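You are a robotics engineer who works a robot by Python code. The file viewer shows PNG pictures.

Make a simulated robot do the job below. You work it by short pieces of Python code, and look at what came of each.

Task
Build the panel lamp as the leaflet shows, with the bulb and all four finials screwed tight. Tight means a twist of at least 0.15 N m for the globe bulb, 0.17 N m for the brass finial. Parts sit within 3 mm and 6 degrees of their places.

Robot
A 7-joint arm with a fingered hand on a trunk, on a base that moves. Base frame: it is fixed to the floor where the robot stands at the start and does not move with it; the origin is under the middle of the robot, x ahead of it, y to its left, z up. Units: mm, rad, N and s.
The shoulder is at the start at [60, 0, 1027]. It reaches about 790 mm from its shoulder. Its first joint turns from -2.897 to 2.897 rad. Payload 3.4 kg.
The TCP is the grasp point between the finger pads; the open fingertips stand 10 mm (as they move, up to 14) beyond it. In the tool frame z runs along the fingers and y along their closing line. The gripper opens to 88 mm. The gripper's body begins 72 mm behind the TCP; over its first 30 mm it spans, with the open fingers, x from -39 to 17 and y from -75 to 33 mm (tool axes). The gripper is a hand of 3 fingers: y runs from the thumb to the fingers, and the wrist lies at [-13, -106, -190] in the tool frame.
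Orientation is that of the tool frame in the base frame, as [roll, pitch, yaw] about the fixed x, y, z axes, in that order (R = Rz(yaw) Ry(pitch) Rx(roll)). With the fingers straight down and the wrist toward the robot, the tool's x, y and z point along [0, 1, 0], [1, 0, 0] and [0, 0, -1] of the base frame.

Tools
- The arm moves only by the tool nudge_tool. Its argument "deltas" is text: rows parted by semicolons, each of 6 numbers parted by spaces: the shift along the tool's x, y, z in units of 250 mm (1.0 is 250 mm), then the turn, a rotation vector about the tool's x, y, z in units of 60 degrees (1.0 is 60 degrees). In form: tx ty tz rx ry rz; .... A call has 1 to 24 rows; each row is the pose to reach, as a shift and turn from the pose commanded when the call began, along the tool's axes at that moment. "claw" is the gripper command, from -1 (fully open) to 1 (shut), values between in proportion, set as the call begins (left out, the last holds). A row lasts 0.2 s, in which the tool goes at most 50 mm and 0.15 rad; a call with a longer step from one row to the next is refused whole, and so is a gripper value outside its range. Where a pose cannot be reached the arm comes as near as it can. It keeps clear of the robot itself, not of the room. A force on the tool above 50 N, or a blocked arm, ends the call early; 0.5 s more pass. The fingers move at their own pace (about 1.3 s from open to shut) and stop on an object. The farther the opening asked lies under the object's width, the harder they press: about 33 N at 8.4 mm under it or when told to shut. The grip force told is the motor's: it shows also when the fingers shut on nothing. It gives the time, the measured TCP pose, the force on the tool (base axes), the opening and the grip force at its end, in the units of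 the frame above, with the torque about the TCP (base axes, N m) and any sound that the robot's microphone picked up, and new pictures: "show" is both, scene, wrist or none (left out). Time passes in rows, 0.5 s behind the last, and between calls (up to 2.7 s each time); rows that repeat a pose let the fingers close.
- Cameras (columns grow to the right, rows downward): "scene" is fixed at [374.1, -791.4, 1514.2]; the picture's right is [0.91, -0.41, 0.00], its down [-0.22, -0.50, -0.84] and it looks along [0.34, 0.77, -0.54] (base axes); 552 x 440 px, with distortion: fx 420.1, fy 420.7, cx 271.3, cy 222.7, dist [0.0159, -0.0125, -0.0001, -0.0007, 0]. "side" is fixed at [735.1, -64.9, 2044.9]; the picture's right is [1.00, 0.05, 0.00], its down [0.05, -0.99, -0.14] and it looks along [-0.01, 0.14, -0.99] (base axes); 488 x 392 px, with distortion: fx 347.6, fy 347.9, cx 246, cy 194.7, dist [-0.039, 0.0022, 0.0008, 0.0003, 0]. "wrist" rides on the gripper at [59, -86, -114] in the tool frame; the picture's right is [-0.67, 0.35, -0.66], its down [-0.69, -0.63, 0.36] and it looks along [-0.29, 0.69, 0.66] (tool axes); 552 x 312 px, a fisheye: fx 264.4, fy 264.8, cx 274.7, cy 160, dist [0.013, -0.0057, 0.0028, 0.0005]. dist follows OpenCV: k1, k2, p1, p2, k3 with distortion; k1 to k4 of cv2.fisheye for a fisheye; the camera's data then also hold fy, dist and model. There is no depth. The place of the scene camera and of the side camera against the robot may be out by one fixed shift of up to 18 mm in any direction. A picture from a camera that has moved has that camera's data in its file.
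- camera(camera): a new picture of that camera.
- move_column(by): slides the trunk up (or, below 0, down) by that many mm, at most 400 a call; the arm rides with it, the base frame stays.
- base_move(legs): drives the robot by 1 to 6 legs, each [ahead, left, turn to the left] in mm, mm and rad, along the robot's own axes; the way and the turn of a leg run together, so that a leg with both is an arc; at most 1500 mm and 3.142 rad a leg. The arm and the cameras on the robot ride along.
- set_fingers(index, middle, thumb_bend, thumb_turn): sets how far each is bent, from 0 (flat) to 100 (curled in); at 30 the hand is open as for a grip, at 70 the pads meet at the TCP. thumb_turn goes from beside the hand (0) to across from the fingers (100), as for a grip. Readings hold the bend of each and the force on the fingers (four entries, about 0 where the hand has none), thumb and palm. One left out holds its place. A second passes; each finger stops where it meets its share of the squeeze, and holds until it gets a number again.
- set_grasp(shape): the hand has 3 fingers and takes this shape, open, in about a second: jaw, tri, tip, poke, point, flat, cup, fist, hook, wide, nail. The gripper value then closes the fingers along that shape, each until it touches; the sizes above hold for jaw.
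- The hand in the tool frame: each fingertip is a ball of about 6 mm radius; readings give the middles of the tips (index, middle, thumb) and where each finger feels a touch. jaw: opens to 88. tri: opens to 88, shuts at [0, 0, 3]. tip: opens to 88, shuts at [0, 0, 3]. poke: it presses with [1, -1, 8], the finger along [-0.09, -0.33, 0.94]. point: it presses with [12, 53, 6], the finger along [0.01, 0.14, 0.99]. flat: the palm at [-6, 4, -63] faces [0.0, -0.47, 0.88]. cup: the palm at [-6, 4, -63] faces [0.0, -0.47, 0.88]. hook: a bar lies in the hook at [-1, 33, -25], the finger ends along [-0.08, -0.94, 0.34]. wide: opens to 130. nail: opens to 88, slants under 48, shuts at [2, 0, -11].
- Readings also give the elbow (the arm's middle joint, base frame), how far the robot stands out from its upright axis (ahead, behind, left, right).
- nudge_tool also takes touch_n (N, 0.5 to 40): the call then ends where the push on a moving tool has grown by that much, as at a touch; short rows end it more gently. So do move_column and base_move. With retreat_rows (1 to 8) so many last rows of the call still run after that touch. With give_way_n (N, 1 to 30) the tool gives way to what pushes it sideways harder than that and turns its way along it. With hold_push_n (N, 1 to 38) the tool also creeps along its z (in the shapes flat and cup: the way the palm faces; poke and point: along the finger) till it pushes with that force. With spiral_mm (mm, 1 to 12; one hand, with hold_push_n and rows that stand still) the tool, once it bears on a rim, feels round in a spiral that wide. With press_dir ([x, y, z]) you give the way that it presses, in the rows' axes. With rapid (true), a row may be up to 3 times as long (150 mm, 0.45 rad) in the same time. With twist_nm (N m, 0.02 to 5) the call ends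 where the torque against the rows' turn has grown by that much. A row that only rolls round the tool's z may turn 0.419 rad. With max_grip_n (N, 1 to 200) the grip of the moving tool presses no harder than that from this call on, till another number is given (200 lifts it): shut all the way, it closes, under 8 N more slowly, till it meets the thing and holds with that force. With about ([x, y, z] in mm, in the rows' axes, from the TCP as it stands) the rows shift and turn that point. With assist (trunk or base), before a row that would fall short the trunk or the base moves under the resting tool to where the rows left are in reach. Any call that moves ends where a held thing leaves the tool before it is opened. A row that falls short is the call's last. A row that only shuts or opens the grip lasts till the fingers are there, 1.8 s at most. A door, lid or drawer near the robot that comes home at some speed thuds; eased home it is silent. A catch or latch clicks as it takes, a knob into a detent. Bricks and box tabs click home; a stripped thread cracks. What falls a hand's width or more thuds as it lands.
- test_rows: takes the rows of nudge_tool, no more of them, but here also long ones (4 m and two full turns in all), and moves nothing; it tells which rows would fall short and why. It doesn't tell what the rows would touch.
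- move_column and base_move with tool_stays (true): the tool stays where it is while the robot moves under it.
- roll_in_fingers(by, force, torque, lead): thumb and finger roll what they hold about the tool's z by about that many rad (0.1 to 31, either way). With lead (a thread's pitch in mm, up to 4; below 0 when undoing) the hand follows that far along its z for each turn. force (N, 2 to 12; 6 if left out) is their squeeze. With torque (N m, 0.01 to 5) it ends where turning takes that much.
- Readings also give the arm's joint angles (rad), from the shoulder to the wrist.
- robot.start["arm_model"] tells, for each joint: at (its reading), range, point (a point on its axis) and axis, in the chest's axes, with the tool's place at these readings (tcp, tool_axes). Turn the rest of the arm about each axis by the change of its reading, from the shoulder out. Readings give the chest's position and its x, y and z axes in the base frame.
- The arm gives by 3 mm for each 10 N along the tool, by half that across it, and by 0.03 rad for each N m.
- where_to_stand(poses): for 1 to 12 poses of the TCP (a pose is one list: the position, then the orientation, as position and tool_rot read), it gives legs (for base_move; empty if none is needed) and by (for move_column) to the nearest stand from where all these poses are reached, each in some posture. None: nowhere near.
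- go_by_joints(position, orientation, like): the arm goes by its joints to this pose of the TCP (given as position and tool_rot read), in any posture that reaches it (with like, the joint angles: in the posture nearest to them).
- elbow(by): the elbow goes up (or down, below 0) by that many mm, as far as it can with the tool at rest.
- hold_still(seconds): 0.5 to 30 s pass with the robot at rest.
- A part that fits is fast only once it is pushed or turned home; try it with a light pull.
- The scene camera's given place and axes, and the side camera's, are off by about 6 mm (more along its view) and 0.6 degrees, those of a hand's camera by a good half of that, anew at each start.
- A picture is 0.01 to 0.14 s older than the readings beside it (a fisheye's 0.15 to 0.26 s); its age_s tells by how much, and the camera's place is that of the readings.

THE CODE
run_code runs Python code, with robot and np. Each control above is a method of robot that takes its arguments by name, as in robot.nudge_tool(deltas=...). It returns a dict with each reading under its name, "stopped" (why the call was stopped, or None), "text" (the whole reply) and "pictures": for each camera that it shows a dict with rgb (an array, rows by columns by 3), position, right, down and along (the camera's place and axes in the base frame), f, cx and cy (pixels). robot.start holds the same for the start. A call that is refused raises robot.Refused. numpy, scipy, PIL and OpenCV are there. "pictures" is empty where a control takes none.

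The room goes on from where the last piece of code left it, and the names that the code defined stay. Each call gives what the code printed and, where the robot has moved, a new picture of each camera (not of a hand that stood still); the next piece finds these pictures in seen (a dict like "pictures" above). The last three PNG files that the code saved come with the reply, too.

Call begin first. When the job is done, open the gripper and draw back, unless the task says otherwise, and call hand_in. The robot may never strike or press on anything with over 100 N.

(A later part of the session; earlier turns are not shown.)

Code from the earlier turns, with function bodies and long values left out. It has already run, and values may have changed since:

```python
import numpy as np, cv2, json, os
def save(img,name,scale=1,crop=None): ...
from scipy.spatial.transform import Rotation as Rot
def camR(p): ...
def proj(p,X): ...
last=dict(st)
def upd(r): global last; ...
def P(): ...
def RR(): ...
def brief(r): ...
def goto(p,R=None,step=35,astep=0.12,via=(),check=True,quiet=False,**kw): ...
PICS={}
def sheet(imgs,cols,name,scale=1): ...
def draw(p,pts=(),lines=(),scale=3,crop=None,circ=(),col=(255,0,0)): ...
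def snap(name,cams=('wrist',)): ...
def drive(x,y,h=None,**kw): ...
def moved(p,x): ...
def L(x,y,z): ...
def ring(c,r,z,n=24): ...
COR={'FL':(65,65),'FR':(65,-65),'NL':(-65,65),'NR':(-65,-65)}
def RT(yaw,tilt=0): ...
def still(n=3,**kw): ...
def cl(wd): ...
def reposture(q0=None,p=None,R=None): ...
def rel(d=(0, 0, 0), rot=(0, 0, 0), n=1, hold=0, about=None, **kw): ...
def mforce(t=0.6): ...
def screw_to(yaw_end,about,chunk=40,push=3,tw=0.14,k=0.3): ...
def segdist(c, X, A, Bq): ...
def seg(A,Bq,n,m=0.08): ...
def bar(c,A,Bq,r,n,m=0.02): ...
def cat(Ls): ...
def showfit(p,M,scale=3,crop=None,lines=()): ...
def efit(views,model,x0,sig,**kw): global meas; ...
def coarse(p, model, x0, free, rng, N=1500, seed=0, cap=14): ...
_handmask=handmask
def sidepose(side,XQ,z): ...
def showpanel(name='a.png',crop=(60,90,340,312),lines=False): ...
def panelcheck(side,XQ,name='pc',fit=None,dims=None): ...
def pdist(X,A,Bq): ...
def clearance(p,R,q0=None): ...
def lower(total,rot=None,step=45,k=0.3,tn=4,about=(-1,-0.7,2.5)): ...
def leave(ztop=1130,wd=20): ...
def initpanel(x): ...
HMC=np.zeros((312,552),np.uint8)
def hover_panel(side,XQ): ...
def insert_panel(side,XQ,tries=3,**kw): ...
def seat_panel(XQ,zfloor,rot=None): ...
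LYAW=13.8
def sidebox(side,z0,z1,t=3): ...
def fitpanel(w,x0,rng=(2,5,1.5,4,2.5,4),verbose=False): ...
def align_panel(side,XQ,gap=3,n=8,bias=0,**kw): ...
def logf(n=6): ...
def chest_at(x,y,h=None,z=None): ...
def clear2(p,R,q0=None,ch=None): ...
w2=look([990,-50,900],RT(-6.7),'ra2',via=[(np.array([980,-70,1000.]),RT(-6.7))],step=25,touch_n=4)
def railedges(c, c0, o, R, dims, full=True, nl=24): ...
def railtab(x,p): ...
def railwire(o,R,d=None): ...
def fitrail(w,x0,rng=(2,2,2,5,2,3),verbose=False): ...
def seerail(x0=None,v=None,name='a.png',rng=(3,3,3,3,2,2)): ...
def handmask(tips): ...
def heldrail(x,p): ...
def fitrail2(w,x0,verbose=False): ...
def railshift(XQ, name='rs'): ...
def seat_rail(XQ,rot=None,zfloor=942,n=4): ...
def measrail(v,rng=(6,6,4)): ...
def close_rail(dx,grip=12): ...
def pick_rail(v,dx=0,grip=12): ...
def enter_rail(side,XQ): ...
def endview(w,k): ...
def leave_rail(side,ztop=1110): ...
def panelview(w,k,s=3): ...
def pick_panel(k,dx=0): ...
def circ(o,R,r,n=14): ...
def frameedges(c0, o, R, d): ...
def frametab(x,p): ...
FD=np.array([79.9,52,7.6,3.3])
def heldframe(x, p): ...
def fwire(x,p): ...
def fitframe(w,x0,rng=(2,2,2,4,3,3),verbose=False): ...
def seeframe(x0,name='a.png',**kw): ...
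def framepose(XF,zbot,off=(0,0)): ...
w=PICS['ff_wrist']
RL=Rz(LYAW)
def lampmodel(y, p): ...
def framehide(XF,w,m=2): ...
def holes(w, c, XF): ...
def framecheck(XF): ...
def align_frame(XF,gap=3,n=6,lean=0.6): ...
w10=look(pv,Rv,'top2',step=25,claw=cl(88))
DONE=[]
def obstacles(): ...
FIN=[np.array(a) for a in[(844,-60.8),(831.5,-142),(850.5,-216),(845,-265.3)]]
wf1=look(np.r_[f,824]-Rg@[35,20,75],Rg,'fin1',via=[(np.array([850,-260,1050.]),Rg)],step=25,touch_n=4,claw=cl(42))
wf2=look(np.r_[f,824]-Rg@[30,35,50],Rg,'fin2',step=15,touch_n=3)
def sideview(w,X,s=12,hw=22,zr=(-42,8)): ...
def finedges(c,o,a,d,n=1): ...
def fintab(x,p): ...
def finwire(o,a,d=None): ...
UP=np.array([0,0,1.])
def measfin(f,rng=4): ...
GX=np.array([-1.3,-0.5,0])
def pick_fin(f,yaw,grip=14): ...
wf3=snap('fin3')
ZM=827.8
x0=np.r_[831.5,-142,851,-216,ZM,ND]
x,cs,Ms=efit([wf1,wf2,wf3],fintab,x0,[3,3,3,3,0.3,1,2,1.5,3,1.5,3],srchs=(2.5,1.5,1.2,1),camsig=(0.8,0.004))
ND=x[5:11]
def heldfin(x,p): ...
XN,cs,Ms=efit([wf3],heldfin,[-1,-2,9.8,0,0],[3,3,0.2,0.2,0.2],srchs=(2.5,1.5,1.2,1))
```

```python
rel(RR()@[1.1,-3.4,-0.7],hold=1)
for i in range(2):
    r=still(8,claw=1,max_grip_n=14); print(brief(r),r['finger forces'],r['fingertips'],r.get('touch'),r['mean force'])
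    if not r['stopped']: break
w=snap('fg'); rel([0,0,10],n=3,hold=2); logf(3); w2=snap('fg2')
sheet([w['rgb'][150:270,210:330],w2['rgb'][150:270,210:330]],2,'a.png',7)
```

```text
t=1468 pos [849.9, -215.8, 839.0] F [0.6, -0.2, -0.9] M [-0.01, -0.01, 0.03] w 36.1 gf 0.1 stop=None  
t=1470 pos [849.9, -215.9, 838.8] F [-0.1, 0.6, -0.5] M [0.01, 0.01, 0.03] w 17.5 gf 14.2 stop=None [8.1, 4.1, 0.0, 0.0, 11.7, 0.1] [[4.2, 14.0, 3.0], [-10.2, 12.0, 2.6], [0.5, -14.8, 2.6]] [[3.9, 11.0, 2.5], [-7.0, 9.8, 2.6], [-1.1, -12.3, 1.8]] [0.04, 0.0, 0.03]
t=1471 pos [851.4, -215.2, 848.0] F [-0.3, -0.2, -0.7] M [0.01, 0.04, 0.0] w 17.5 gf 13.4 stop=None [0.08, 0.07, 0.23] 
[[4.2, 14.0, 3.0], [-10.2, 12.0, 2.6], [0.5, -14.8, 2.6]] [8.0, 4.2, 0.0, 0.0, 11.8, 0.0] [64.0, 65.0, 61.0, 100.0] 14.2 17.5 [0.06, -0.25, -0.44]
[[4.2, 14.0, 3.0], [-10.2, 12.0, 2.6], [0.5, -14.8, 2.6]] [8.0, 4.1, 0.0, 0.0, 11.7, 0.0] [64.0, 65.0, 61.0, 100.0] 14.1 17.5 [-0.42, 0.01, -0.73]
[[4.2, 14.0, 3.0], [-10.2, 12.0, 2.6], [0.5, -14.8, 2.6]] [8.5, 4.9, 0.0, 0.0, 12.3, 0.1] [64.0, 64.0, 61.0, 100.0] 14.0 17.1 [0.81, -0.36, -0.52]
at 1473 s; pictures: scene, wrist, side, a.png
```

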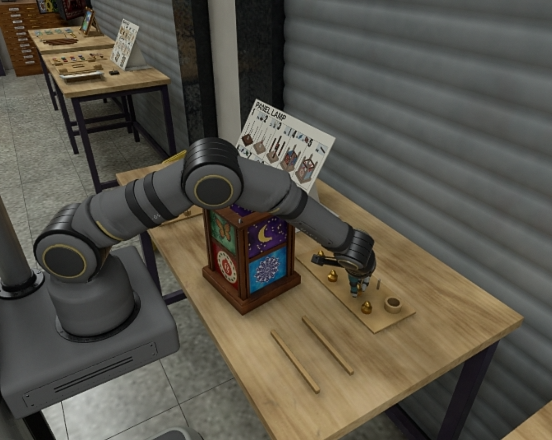

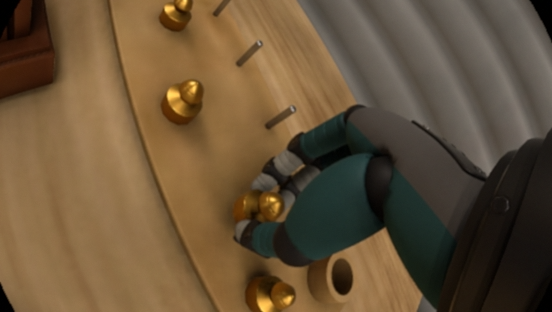

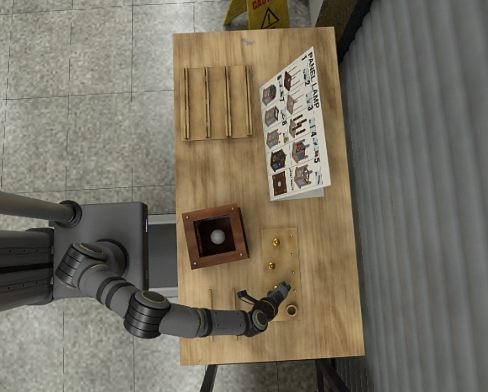

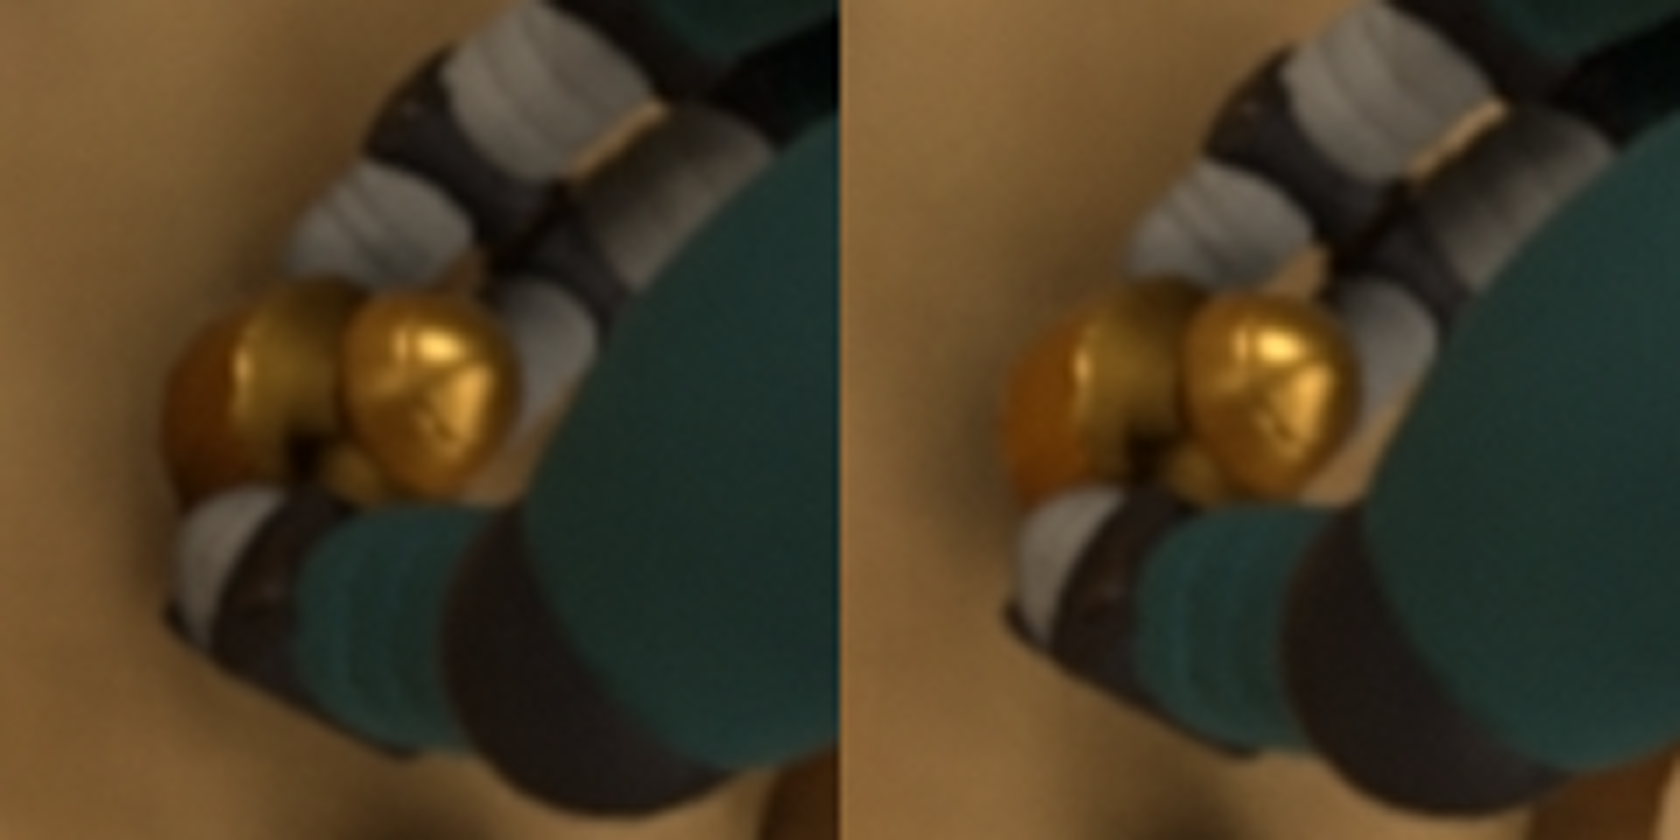

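```python
def thumbmask(poly_px):
    M=np.zeros_like(HMC); cv2.fillPoly(M,[(np.array(poly_px)*8).round().astype(np.int32)],int(HMC.max()),cv2.LINE_8,3); M[:,420:]=HMC[:,420:]; return M
HMN=thumbmask(np.array([(150,610),(165,520),(215,470),(300,465),(380,490),(500,485),(560,370),(640,255),(840,100),(1000,-300),(1500,-300),(1500,1134),(1300,1134),(1050,640),(800,790),(600,840),(450,780),(380,770)])/7+[210,150])
def finedges2(c,o,a,d):
    r1,h1,rk,hk,rt,ht=d; v=c-o; u=v-(v@a)*a; u/=np.linalg.norm(u); s=np.cross(a,u); Ls=[]
    arc=lambda h,r,t:(o+a*h+r*(np.cos(t)[:,None]*u+np.sin(t)[:,None]*s),-np.sin(t)[:,None]*u+np.cos(t)[:,None]*s)
    Ls.append(arc(0,r1,np.radians(np.linspace(-80,80,24)))); Ls.append(arc(h1,r1,np.radians(np.linspace(-120,120,32))))
    for h,r,ts in((hk,rk,np.r_[np.linspace(-180,-75,10),np.linspace(75,170,9)]),(ht,rt,np.linspace(-50,50,10))):
        m=o+a*h; k=(m-c)/np.linalg.norm(m-c); up=a-(a@k)*k; up/=np.linalg.norm(up); t=np.radians(ts)
        Ls.append((m+r*(np.cos(t)[:,None]*up+np.sin(t)[:,None]*s),-np.sin(t)[:,None]*up+np.cos(t)[:,None]*s))
    return cat(Ls)
def finaxis(x): return Rot.from_rotvec(np.radians([x[3],x[4],0])).apply([0,0,-1.])
def heldfin(x,p): return finedges2(p['position'],p['tcp']+p['R']@np.array(x[:3]),p['R']@finaxis(x),ND2)
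wf3['mask']=thumbmask(np.array([(235,910),(250,790),(330,725),(480,750),(690,735),(740,690),(830,500),(1080,220),(1400,-300),(2000,-300),(2000,1458),(1700,1458),(1500,1000),(900,1300),(600,1150),(300,1020)])/9+[200,150])
m=lambda x,p:finedges2(p['position'],p['tcp']+p['R']@np.r_[x[:2],9.8],p['R']@[0,0,-1.],x[2:8])
x,cs,Ms0=efit([wf3],m,[-0.16,-3.35,11.72,10.5,7.3,19,6,22],[2,2,0.2,0.5,1,2,1,2],srchs=(2.5,1.5,1.2,1)); ND2=x[2:8]
def fitfin(w,x0,zsig=0.5,verbose=True):
    w['mask']=HMN
    x=coarse(w,heldfin,x0,(0,1,3,4),(2,2,5,5),N=1500); x[2]=x0[2]
    x,cs,Ms=efit([w],heldfin,x,[2,2,zsig,5,5],srchs=(1.5,1.2,1),verbose=verbose); return x,Ms[0]
XN,M=fitfin(w2,np.array([-1,0,10.6,0,0.]))
sheet([showfit(wf3,Ms0[0],8,(215,170,305,250)),showfit(w2,M,8,(215,170,305,250),lines=finwire(w2['tcp']+w2['R']@XN[:3],w2['R']@finaxis(XN),ND2))],2,'a.png')
XN1,M=fitfin(w,np.array([-1,0,10.6,0,0.]))
print('axis at grip height',XN[:3]+finaxis(XN)*(XN[2]-2.7))
```

```text
fit [-0.13 -3.21 11.76 10.48  7.63 19.41  6.27 20.68] +- [0.11 0.16 0.1  0.21 0.17 0.44 0.85 1.4 ] n 71 med 0.15 px
fit [-1.51  0.06 10.32  0.78 -0.97] +- [0.3  0.48 0.58 1.18 1.07] n 54 med 0.12 px
fit [-1.25 -0.18 10.15  1.13 -0.49] +- [0.23 0.48 0.71 1.04 0.86] n 54 med 0.09 px
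axis at grip height [-1.38  0.16  2.7 ]
at 1473 s; pictures: a.png
```

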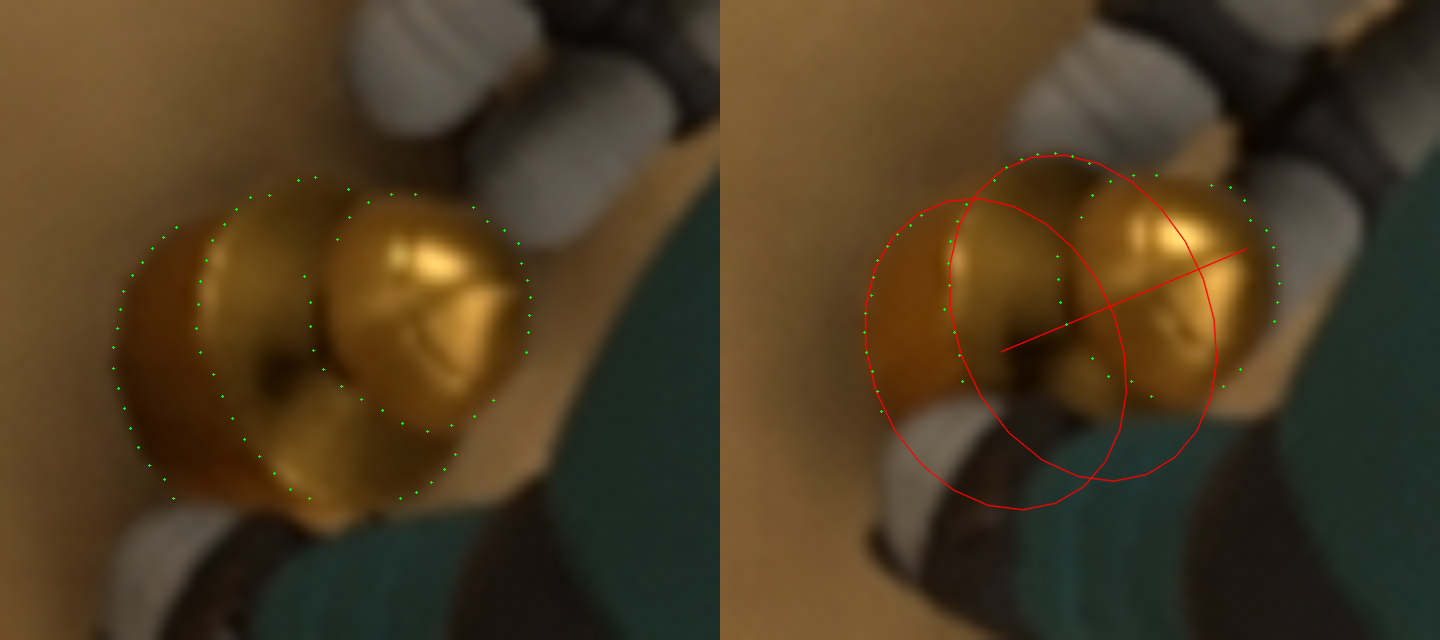

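```python
XN=np.array([-1.4,0,10.3,0.9,-0.7])
goto([853,-225,920],RR(),step=15)
goto([830,-250,1125],RR(),step=25)
drive(195,-95); upd(robot.hold_still(seconds=0.5))
def topmodel(y,p):
    # y: frame shift x,y and turn, frame top z, rod top z
    c=p['position0']; R=RT(LYAW+y[2]); o=L(y[0],y[1],y[3]); c0=RT(LYAW).T@(c-L(0,0,1051))
    X,Tn=frameedges(c0,o,R,FD); Ls=[(X[:-56],Tn[:-56])]; n=len(X)-56
    for k in COR:
        Ls.append(circ(L(*COR[k],y[4]-0.4),RL,2.6,12)); Ls.append(bar(c,L(*COR[k],1052),L(*COR[k],1057),2.75,3))
    X,Tn=cat(Ls)
    if 'sel' not in p:
        ok=np.ones(len(X),bool)
        for k in COR: ok[:n]&=segdist(c,X[:n],L(*COR[k],1051),L(*COR[k],1072 if k in DONE else 1058))>(14 if k in DONE else 4)
        for i,k in enumerate(COR):
            sl=slice(n+18*i,n+18*i+12); d=(L(*COR[k],0)-c)[:2]; ok[sl]&=(X[sl]-L(*COR[k],0))[:,:2]@d>0
            if k in DONE: ok[n+18*i:n+18*i+18]=False
        for A,Bq,r in p.get('occ',[]): ok&=segdist(c,X,A,Bq)>r
        p['sel']=ok
    return X[p['sel']],Tn[p['sel']]
w10['position0']=w10['position'].copy(); w10.pop('sel',None)
TY,cs,Ms=efit([w10],topmodel,[0,0,0,1051,1058.3],[1,1,0.6,0.3,1],srchs=(2,1.2,1),camsig=(1.2,0.005)); print(cs[0]['position']-w10['position'])
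def finpose(k,XN,zbot,yaw):
    Rt=RT(yaw)@Rot.from_rotvec(np.radians([XN[3],XN[4],0])).as_matrix().T
    return L(*COR[k],zbot)-Rt@XN[:3],Rt
for k in COR:
    print(k,[(yw,)+clear2(*finpose(k,XN,1052,yw),q0=[0,0.2,0,1.8,yw/150,1,-yw/55])[:2] for yw in(125,100,0,-100,-125)])
goto(*finpose('FR',XN,1110,100),step=25); reposture()
goto(*finpose('FR',XN,1080,100),step=10,touch_n=2); upd(robot.hold_still(seconds=0.5))
```

```text
t=1474 pos [850.5, -225.7, 921.0] F [-0.4, -0.1, -0.2] M [0.01, 0.0, -0.01] w 17.2 gf 14.3 stop=None err [-2.5 -0.7  1. ] 0.001
t=1477 pos [832.0, -251.9, 1124.7] F [0.4, 1.0, -0.8] M [0.0, 0.02, 0.04] w 17.3 gf 13.4 stop=None err [ 2.  -1.9 -0.3] 0.000
base [199.6, -89.9, 0.107] t=1478 pos [777.5, -186.6, 1124.6] F [0.4, 0.3, -0.2] M [0.0, 0.06, 0.02] w 17.8 gf 14.0 stop=None
fit [   0.58   -0.02    0.41 1051.09 1057.6 ] +- [0.15 0.11 0.07 0.33 0.48] n 200 med 0.09 px
[ 0.82  0.15 -1.08]
FL [(125, {'palm': '61 posts'}, 0.0), (100, {'palm': '61 frame'}, 0.0), (0, {'palm': '61 frame'}, 0.0), (-100, {'palm': '61 posts'}, 0.0), (-125, {'palm': '61 posts'}, 3.5)]
FR [(125, {'palm': '61 posts'}, 4.8), (100, {'palm': '61 posts'}, 0.0), (0, {'palm': '61 frame'}, 0.0), (-100, {'palm': '61 frame'}, 0.0), (-125, {'palm': '61 posts'}, 0.0)]
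NL [(125, {'palm': '61 posts'}, 0.0), (100, {'palm': '61 frame'}, 0.0), (0, {'palm': '61 posts'}, 0.0), (-100, {'palm': '61 frame'}, 0.0), (-125, {'palm': '61 frame'}, 0.0)]
NR [(125, {'palm': '61 posts'}, 0.0), (100, {'palm': '61 posts'}, 0.0), (0, {'palm': '61 posts'}, 0.0), (-100, {'palm': '61 frame'}, 0.0), (-125, {'palm': '61 frame'}, 0.0)]
t=1481 pos [728.1, -102.1, 1120.2] F [0.3, -0.3, -0.6] M [0.02, 0.05, 0.04] w 17.8 gf 14.1 stop=None err [ 0.9  0.3 -0.1] 0.005
q [ 0.35  0.78  0.04  0.76  0.59  1.83 -1.87] e 0.00 path min [ 728.1  -102.52 1119.47] max [ 729.91 -101.88 1120.64]
t=1482 pos [728.0, -102.2, 1119.4] F [0.9, 0.2, 0.4] M [0.0, -0.02, 0.0] w 17.0 gf 14.0 stop=None [0.363, 0.801, 0.072, 0.735, 0.574, 1.84, -1.852]
t=1484 pos [726.9, -102.0, 1090.1] F [0.6, -0.3, 0.3] M [0.02, -0.02, -0.04] w 16.8 gf 14.4 stop=None err [-0.3  0.4 -0.2] 0.005
at 1484 s; pictures: scene, wrist, side
```

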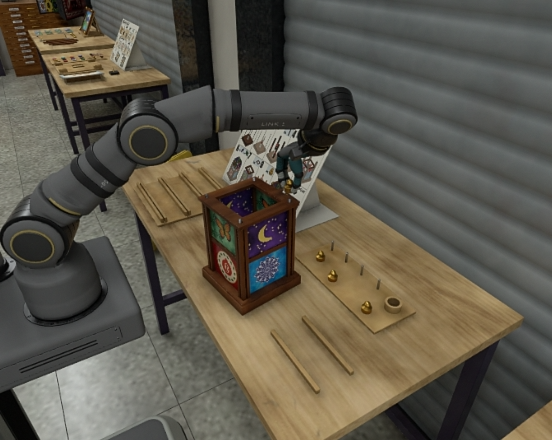

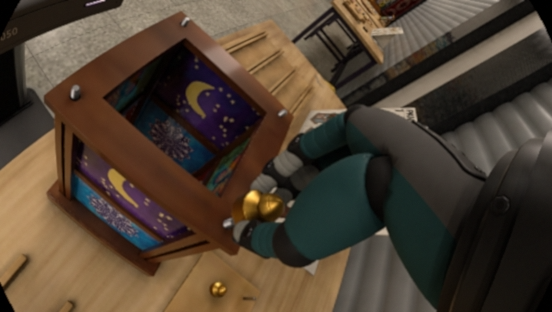

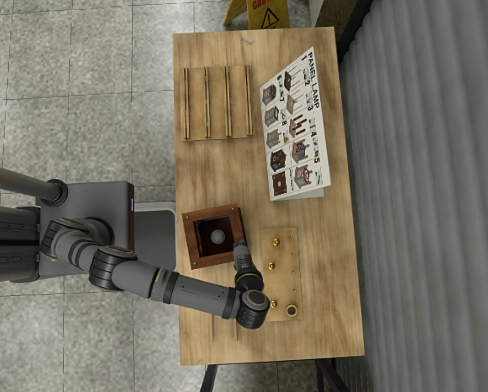

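```python
def fincheck(k,XN,refit=True):
    w=snap('nc')
    if refit: 
        x,M1=fitfin(w,XN,zsig=0.3,verbose=False); XN=np.r_[x[:3],0.5*(x[3:]+XN[3:])]
    w['mask']=HMN|_handmask(w['tips']); w['position0']=w['position'].copy()
    b=w['tcp']+w['R']@XN[:3]; a=w['R']@finaxis(XN); w['occ']=[(b+a*4,b+a*20,14.5)]
    m=lambda x,p:(lambda XT:(XT[0]-np.array(x[:3]),XT[1]))(topmodel(TY,p))
    d=coarse(w,m,[0,0,0.],(0,1,2),(3,3,3),N=800)
    _,cs,Ms=efit([moved(w,np.r_[d,0,0,0])],lambda x,p:topmodel(TY,p),[0.],[1.],srchs=(1.5,1,1),camsig=(1.5,0.005),verbose=False)
    c=cs[0]; Q=camR(c).T@camR(w); b=c['position']+Q@(b-w['position']); a=Q@a
    e=L(*COR[k],TY[4])-b; rv=np.degrees(np.cross(a,UP))
    print('XN',XN,'cam',c['position']-w['position'],'n',Ms[0][2].sum(),'| need',e,'turn',rv)
    fincheck.im=(c,Ms[0],b,a); return XN,e,rv
def showfin(k,crop=(40,0,340,300),s=4):
    c,M,b,a=fincheck.im; save(showfit(c,M,s,crop,lines=finwire(b,a,ND2)+[ring(L(*COR[k],0),2.7,TY[4])]),'a.png')
def align_fin(k,XN,gap=2.5,n=6):
    for i in range(n):
        XN,e,rv=fincheck(k,XN)
        if np.abs(e[:2]).max()>7: print('odd'); return False,XN,e
        if np.linalg.norm(e[:2])<0.55 and abs(e[2]+gap)<1.5 and np.linalg.norm(rv)<1.3: return True,XN,e
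        d=e.copy(); d[2]=e[2]+gap if abs(e[2]+gap)>1 else 0
        if np.linalg.norm(e[:2])<1.2: d[:2]*=0.8
        if np.linalg.norm(rv)<0.9: rv=rv*0
        rel(d,rot=rv,n=2 if abs(d[2])<6 else 4,hold=1,about=XN[:3],**({'touch_n':2} if d[2]<-3 else {}))
    return False,XN,e
XN,e,rv=fincheck('FR',XN); showfin('FR'); import shutil; shutil.copy('a.png','b.png')
ok,XN,e=align_fin('FR',XN); print(ok); showfin('FR')
```

```text
XN [-0.77 -1.08 10.27  0.37  0.99] cam [ 0.18 -0.62 -0.64] n 213 | need [  1.26   1.77 -21.9 ] turn [ 0.01 -1.62  0.  ]
XN [-0.71 -1.07 10.25  0.08  1.92] cam [ 0.18 -0.62 -0.61] n 217 | need [  1.3    1.79 -21.94] turn [-0.11 -2.59  0.  ]
t=1486 pos [727.5, -100.5, 1071.1] F [-0.3, 0.1, -0.7] M [0.0, 0.0, -0.01] w 16.2 gf 13.8 stop=None  
XN [-0.4  -1.23 10.26  0.61  2.56] cam [ 0.41 -1.92  2.18] n 198 | need [ 0.25  0.63 -5.63] turn [ 0.33 -0.96  0.  ]
t=1486 pos [728.0, -100.1, 1069.0] F [-1.0, -1.0, -0.8] M [0.0, -0.04, -0.01] w 16.2 gf 13.8 stop=None  
XN [-0.62 -1.26 10.21  1.04  2.4 ] cam [ 0.36 -0.93  0.77] n 191 | need [-0.55  0.22 -0.41] turn [ 0.79  0.16 -0.  ]
t=1487 pos [727.8, -99.5, 1070.5] F [-0.5, -0.2, -0.5] M [-0.02, 0.02, -0.01] w 16.2 gf 13.7 stop=None  
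XN [-0.84 -1.55 10.12  2.01  1.68] cam [-0.24 -1.27 -2.57] n 190 | need [-0.88  0.28  0.1 ] turn [ 1.42  1.51 -0.  ]
t=1488 pos [727.2, -99.6, 1074.6] F [0.0, -0.2, -0.6] M [-0.02, 0.0, 0.03] w 16.2 gf 13.9 stop=None  
XN [-0.27 -1.33 10.1   1.53  2.53] cam [-1.21 -1.43 -2.39] n 195 | need [ 0.63 -0.09 -4.07] turn [ 0.01 -0.54  0.  ]
t=1488 pos [728.1, -100.6, 1071.7] F [-0.3, -0.1, -0.7] M [0.0, 0.0, -0.02] w 16.3 gf 13.6 stop=None  
XN [-0.42 -1.2  10.15  1.21  2.99] cam [-1.13 -0.79 -0.45] n 205 | need [ 0.9  -0.12 -3.24] turn [-0.42 -1.56  0.  ]
t=1489 pos [728.0, -100.7, 1071.4] F [0.2, -0.2, 0.0] M [0.02, 0.0, 0.0] w 16.3 gf 14.2 stop=None  
False
at 1489 s; pictures: scene, wrist, side, b.png, a.png
```

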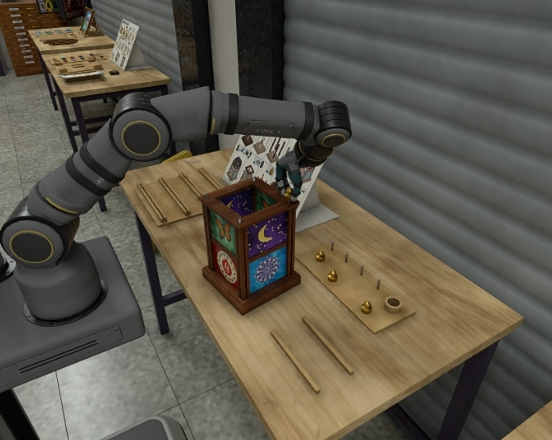

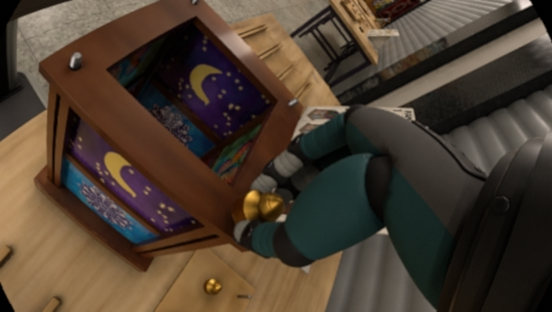

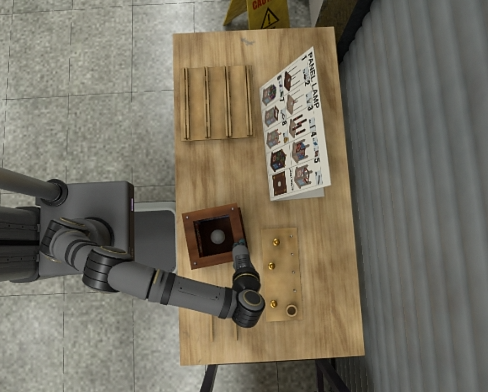

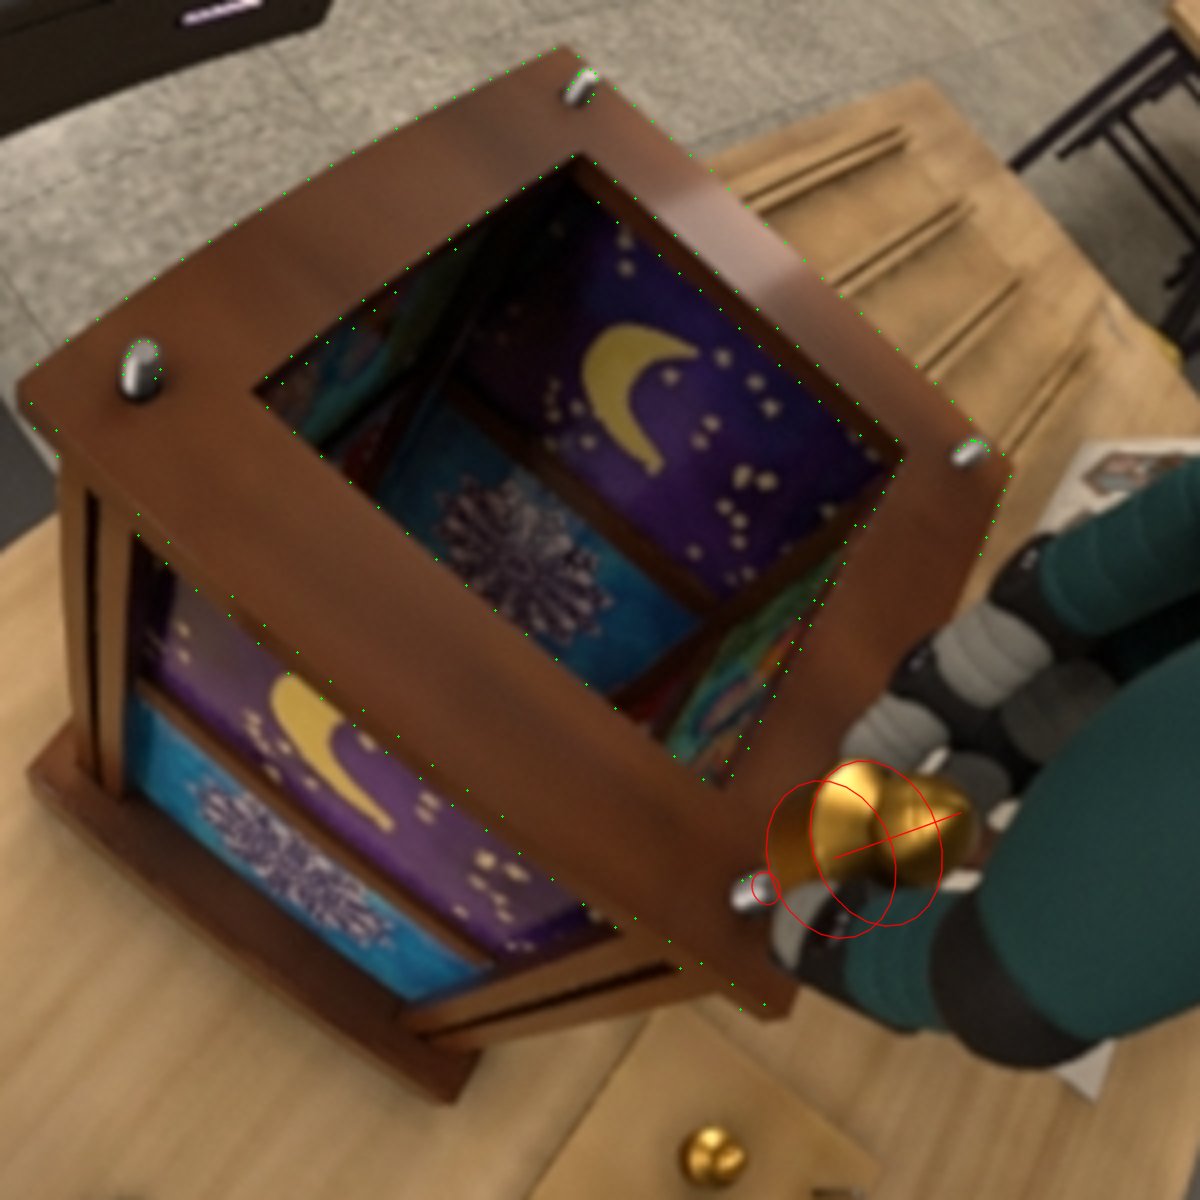

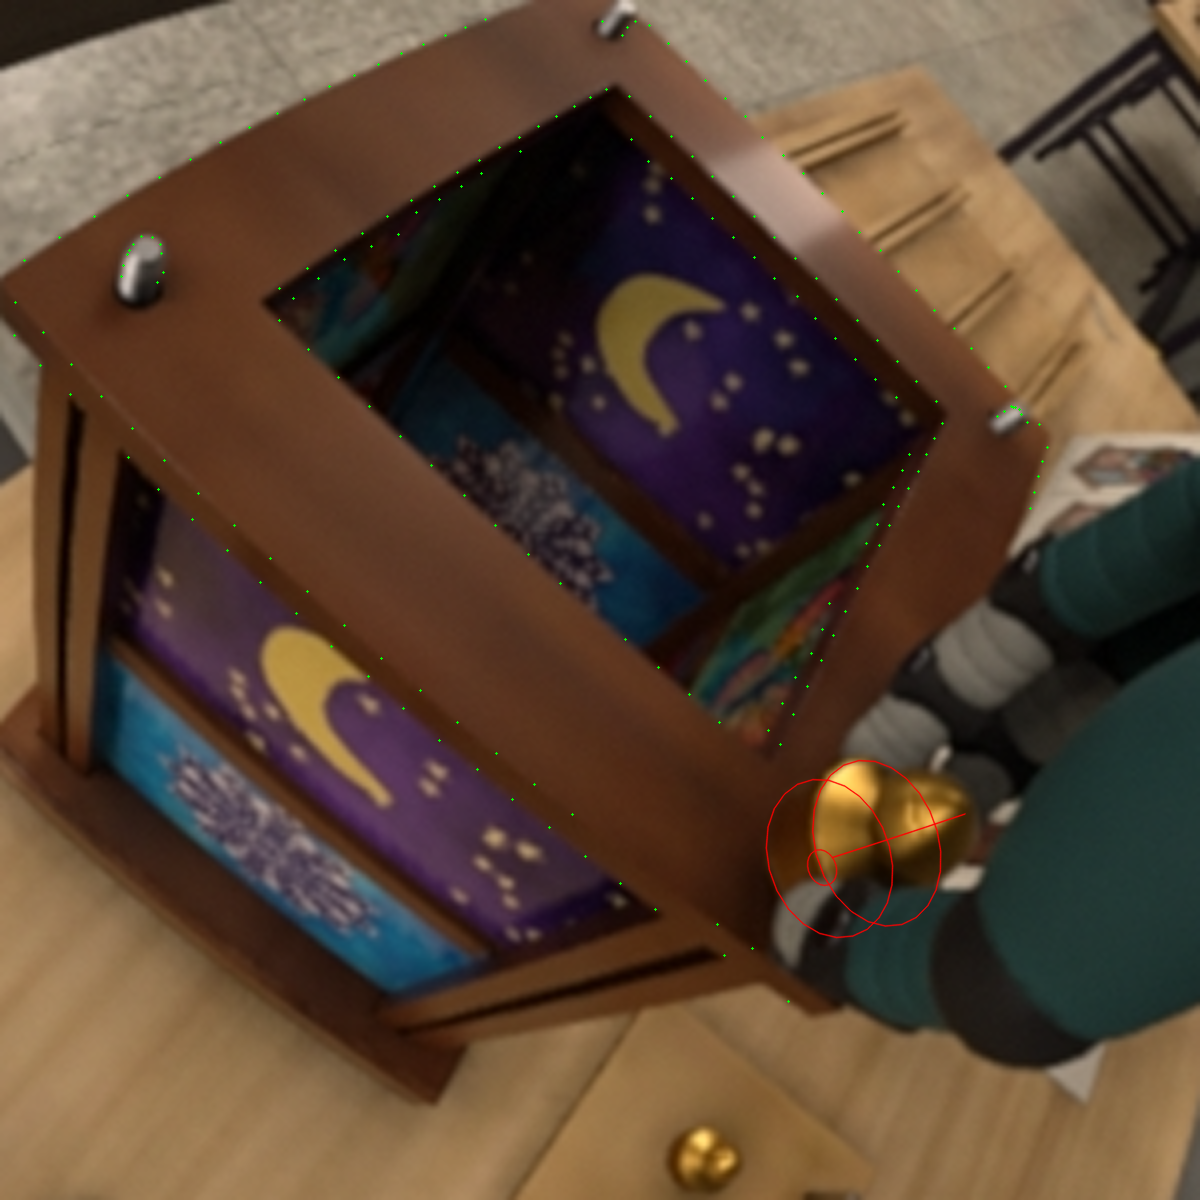

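```python
w=snap('nc2'); print(last['fingertips'],last.get('touch'))
def cropfin(w,x):
    im=draw(w,lines=finwire(w['tcp']+w['R']@np.array(x[:3]),w['R']@finaxis(x),ND2),scale=10,crop=(222,178,300,240)); return np.clip((im/255.)**0.7*255*1.1,0,255).astype(np.uint8)
XA=np.array([-1.4,0,10.3,0.9,-0.7]); x,M=fitfin(w,XA,zsig=0.3)
sheet([cropfin(PICS['fg2_wrist'],XA),cropfin(w,XA),cropfin(w,x),showfit(w,M,10,(222,178,300,240))],2,'a.png')
```

```text
[[4.7, 13.1, 2.4], [-9.2, 11.8, 2.6], [-0.5, -16.2, 2.2]] [[2.6, 10.3, 2.8], [-7.3, 8.7, 3.0], [-0.4, -11.7, 2.2]]
fit [-1.2  -1.43 10.34  3.54  0.86] +- [0.31 0.4  0.3  1.42 1.19] n 44 med 0.15 px
at 1489 s; pictures: a.png
```

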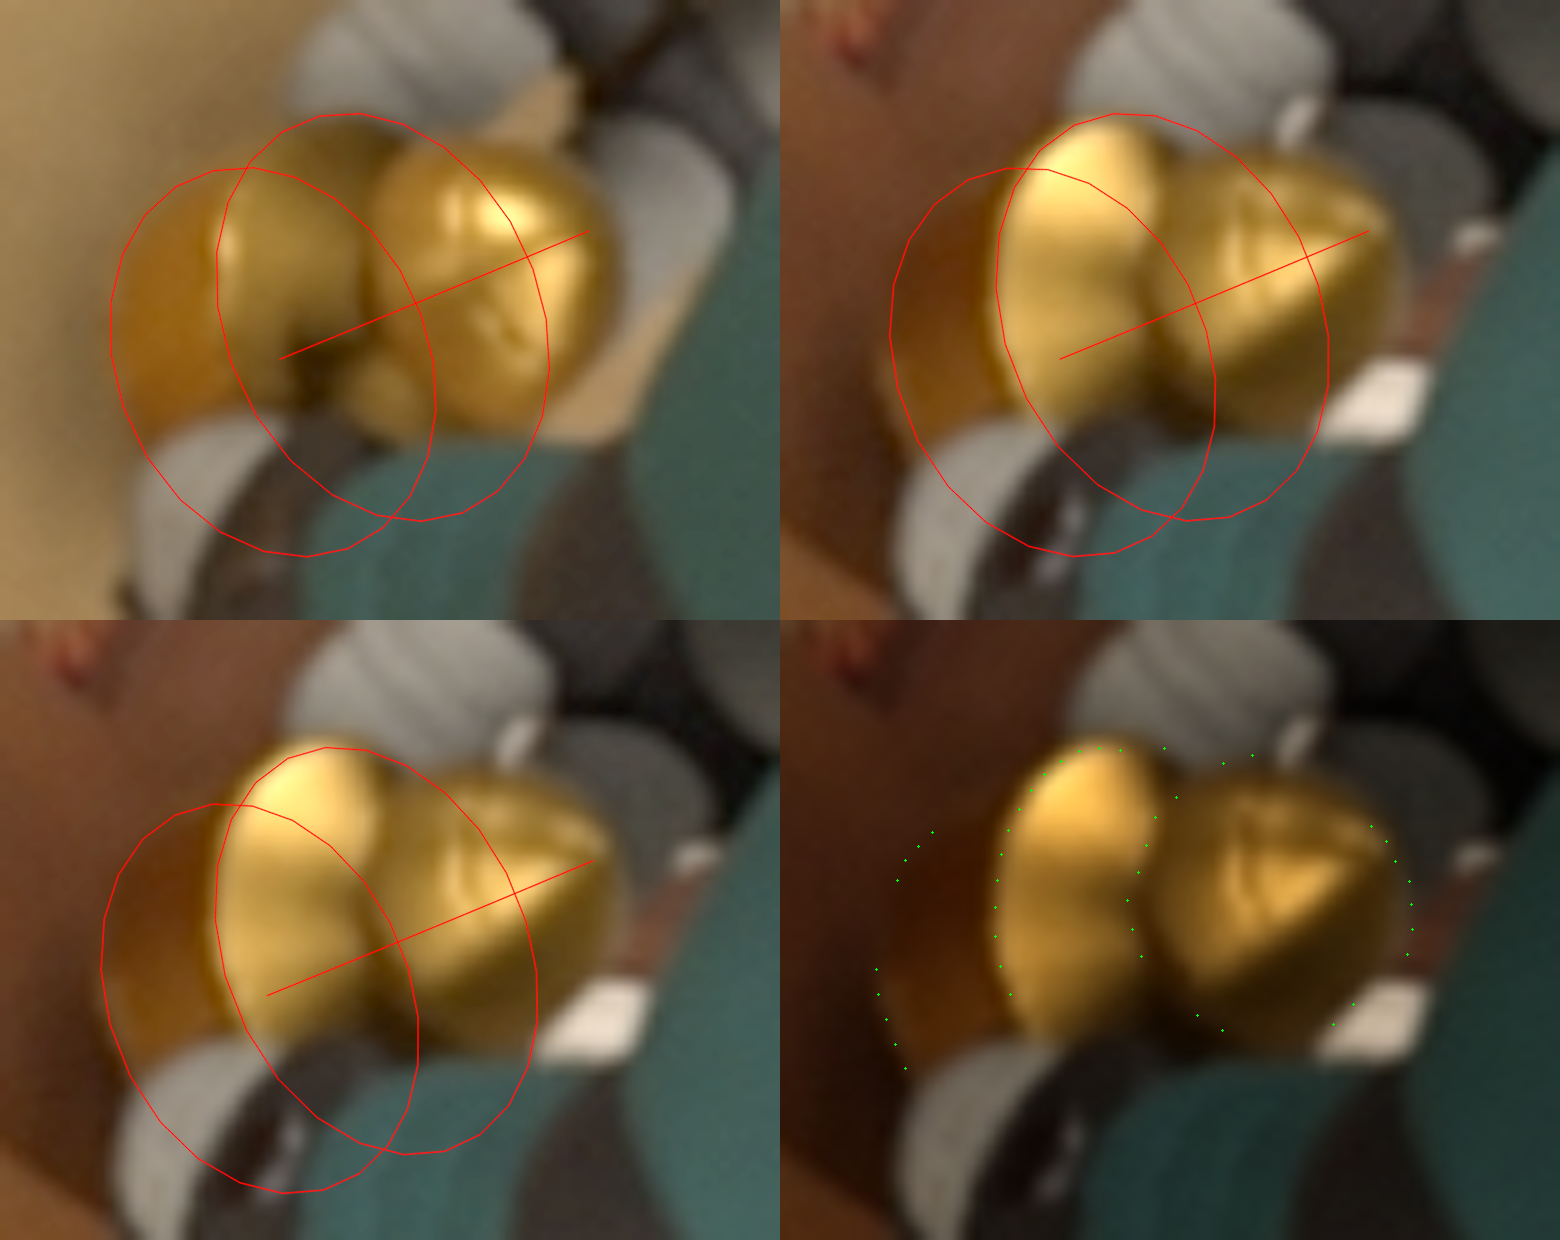

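```python
def align_fin(k,XN,gap=2.5,n=5,refit=False):
    for i in range(n):
        XN,e,rv=fincheck(k,XN,refit=refit)
        if np.abs(e[:2]).max()>7: print('odd'); return False,XN,e
        if np.linalg.norm(e[:2])<0.6 and abs(e[2]+gap)<2 and np.linalg.norm(rv)<1.0: return True,XN,e
        d=e.copy(); d[2]=e[2]+gap if abs(e[2]+gap)>1.5 else 0
        if np.linalg.norm(e[:2])<1.2: d[:2]*=0.8
        if np.linalg.norm(rv)<0.6: rv=rv*0
        rel(d,rot=rv,n=2 if abs(d[2])<6 else 4,hold=2,about=XN[:3],**({'touch_n':2} if d[2]<-3 else {}))
    return False,XN,e
XN=np.array([-1.1,-1.0,10.3,1.8,0.5])
ok,XN,e=align_fin('FR',XN); print(ok)
r=rel([0,0,e[2]-6],n=8,touch_n=1.5); print(r['finger forces'],r['fingertips'])
XN,e,rv=fincheck('FR',XN,refit=False); showfin('FR')
```

```text
XN [-1.1 -1.  10.3  1.8  0.5] cam [-0.42 -0.6  -0.77] n 193 | need [-1.01 -0.27 -2.16] turn [-0.06  2.43  0.  ]
t=1490 pos [728.4, -99.7, 1072.8] F [0.1, -0.1, -1.2] M [0.0, 0.01, 0.03] w 16.3 gf 14.3 stop=None [0.23, -0.18, -0.55] 
XN [-1.1 -1.  10.3  1.8  0.5] cam [-0.06 -0.98 -2.  ] n 201 | need [-1.03 -0.07 -2.3 ] turn [ 0.21  0.37 -0.  ]
t=1491 pos [727.3, -100.8, 1072.3] F [-0.4, 0.1, -1.2] M [-0.01, -0.03, 0.0] w 16.3 gf 13.8 stop=None [0.23, 0.38, -0.65] 
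XN [-1.1 -1.  10.3  1.8  0.5] cam [-0.13 -1.2  -1.47] n 203 | need [-0.14  0.21 -2.54] turn [ 0.03  0.26 -0.  ]
True
t=1493 pos [728.0, -99.7, 1067.9] F [-0.6, -1.1, -1.8] M [-0.05, 0.02, -0.02] w 16.3 gf 14.0 stop=stopped in row 6: the force on the tool changed by as much as was asked; the commanded pose now lies on the row's line, as far along as the tool got  ["stopped in row 6: the force on the tool changed by as much as was asked; the commanded pose now lies on the row's line, as far along as the tool got"]
[8.2, 7.2, 0.1, 0.1, 13.4, 0.0] [[4.7, 13.1, 2.4], [-9.2, 11.8, 2.6], [-0.5, -16.2, 2.2]]
XN [-1.1 -1.  10.3  1.8  0.5] cam [-0.5  -1.51 -1.64] n 190 | need [-0.36  0.01  2.18] turn [ 0.08  0.22 -0.  ]
at 1493 s; pictures: scene, wrist, side, a.png
```

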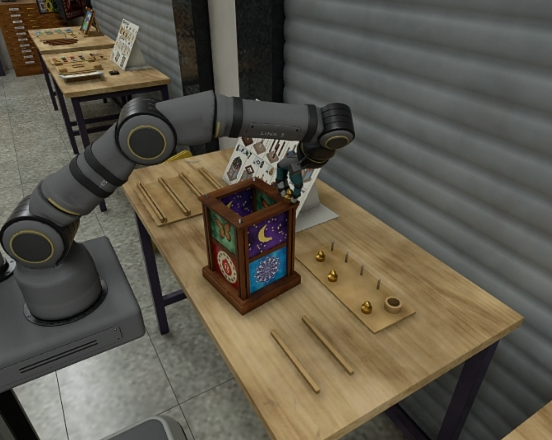

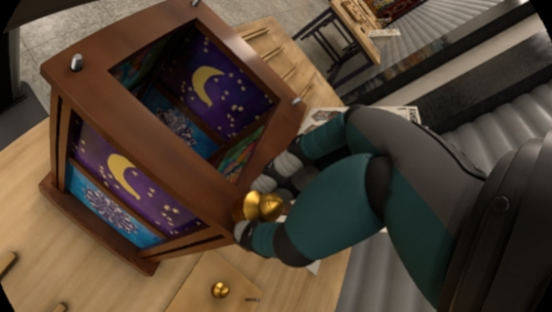

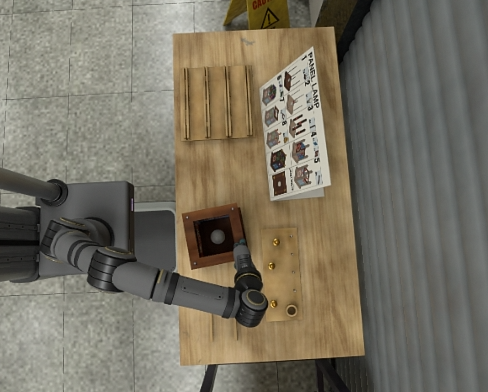

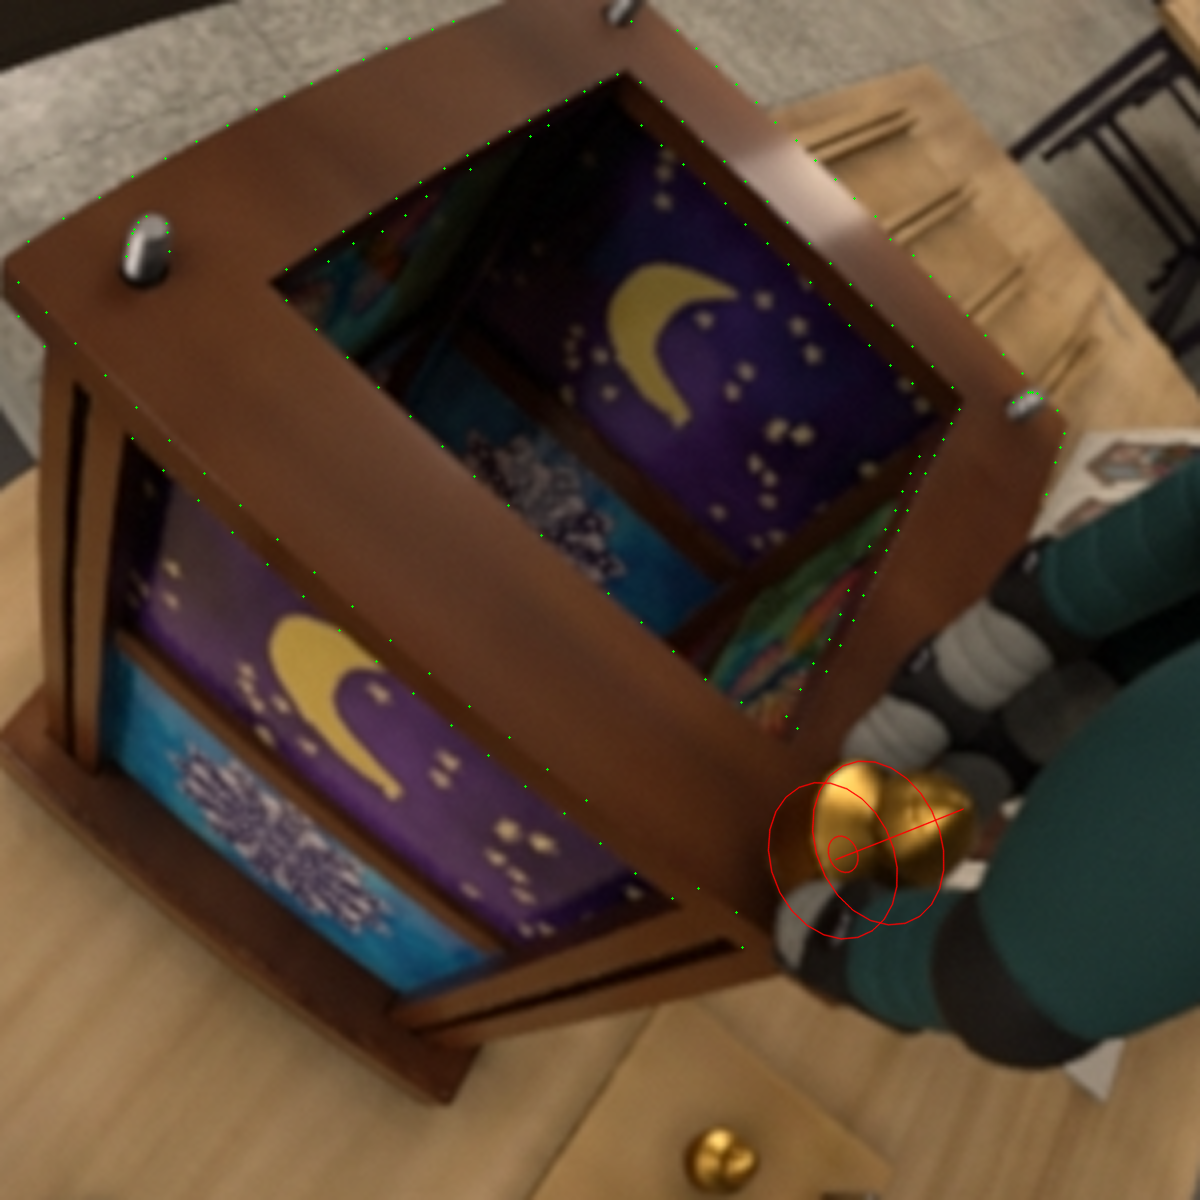

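```python
last['mean force']=list(mforce(0.6)); print(last['mean force'])
AB=[float(XN[0]),float(XN[1]),8.]
st=screw_to(20,AB,chunk=40,push=3,tw=0.12)
XN,e,rv=fincheck('FR',XN,refit=False)
if not st:
    st=screw_to(-100,AB,chunk=40,push=3,tw=0.12); XN,e,rv=fincheck('FR',XN,refit=False)
showfin('FR',crop=(100,60,400,312))
```

```text
[np.float64(0.41), np.float64(-1.31), np.float64(-1.36)]
t=1496 pos [728.0, -100.9, 1066.5] F [1.3, -1.7, 1.2] M [-0.01, 0.0, 0.03] w 16.3 gf 14.2 stop=None [1.75, -0.59, 1.91] 
   yaw 60.2 [8.3, 7.2, 0.1, 0.1, 12.6, 0.1] [0.375, 0.421, 0.014, 1.51, 0.728, 1.117, -1.611]
t=1498 pos [727.8, -98.8, 1066.7] F [-1.5, 0.0, 2.3] M [0.0, 0.03, 0.03] w 16.3 gf 14.6 stop=None [-0.56, -1.06, 2.41] 
   yaw 20.0 [8.1, 6.1, 0.0, 0.0, 13.2, 0.1] [0.19, 0.188, -0.08, 1.829, 0.593, 0.588, -0.923]
XN [-1.1 -1.  10.3  1.8  0.5] cam [ 1.47 -0.76 -2.13] n 89 | need [-0.53 -0.92  3.37] turn [ 0.19  0.18 -0.  ]
t=1500 pos [728.3, -99.1, 1066.6] F [-0.9, -1.5, 1.7] M [0.0, 0.05, 0.02] w 16.3 gf 14.0 stop=None [-0.44, -0.83, 3.15] 
   yaw -19.9 [7.1, 6.2, 0.0, 0.0, 12.6, 0.1] [-0.298, 0.161, -0.386, 1.876, -0.393, 0.517, 0.665]
t=1502 pos [729.4, -101.5, 1066.2] F [-0.7, -0.8, 3.7] M [0.0, -0.01, -0.05] w 16.3 gf 13.8 stop=None [-1.57, -0.41, 2.8] 
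   yaw -60.2 [5.8, 6.8, 0.0, 0.0, 12.5, 0.1] [-0.49, 0.372, -0.494, 1.632, -0.553, 0.995, 1.463]
t=1505 pos [729.1, -102.2, 1066.4] F [0.2, 0.0, 0.8] M [0.04, 0.04, 0.02] w 16.3 gf 14.4 stop=None [0.21, 0.42, 2.52] 
   yaw -99.9 [5.9, 6.7, 0.1, 0.0, 12.7, 0.0] [-0.419, 0.705, -0.539, 1.164, -0.312, 1.538, 1.84]
XN [-1.1 -1.  10.3  1.8  0.5] cam [ 1.48 -1.02 -2.67] n 37 | need [-1.2   0.51  4.38] turn [ 0.09 -0.53  0.  ]
at 1505 s; pictures: scene, wrist, side, a.png
```

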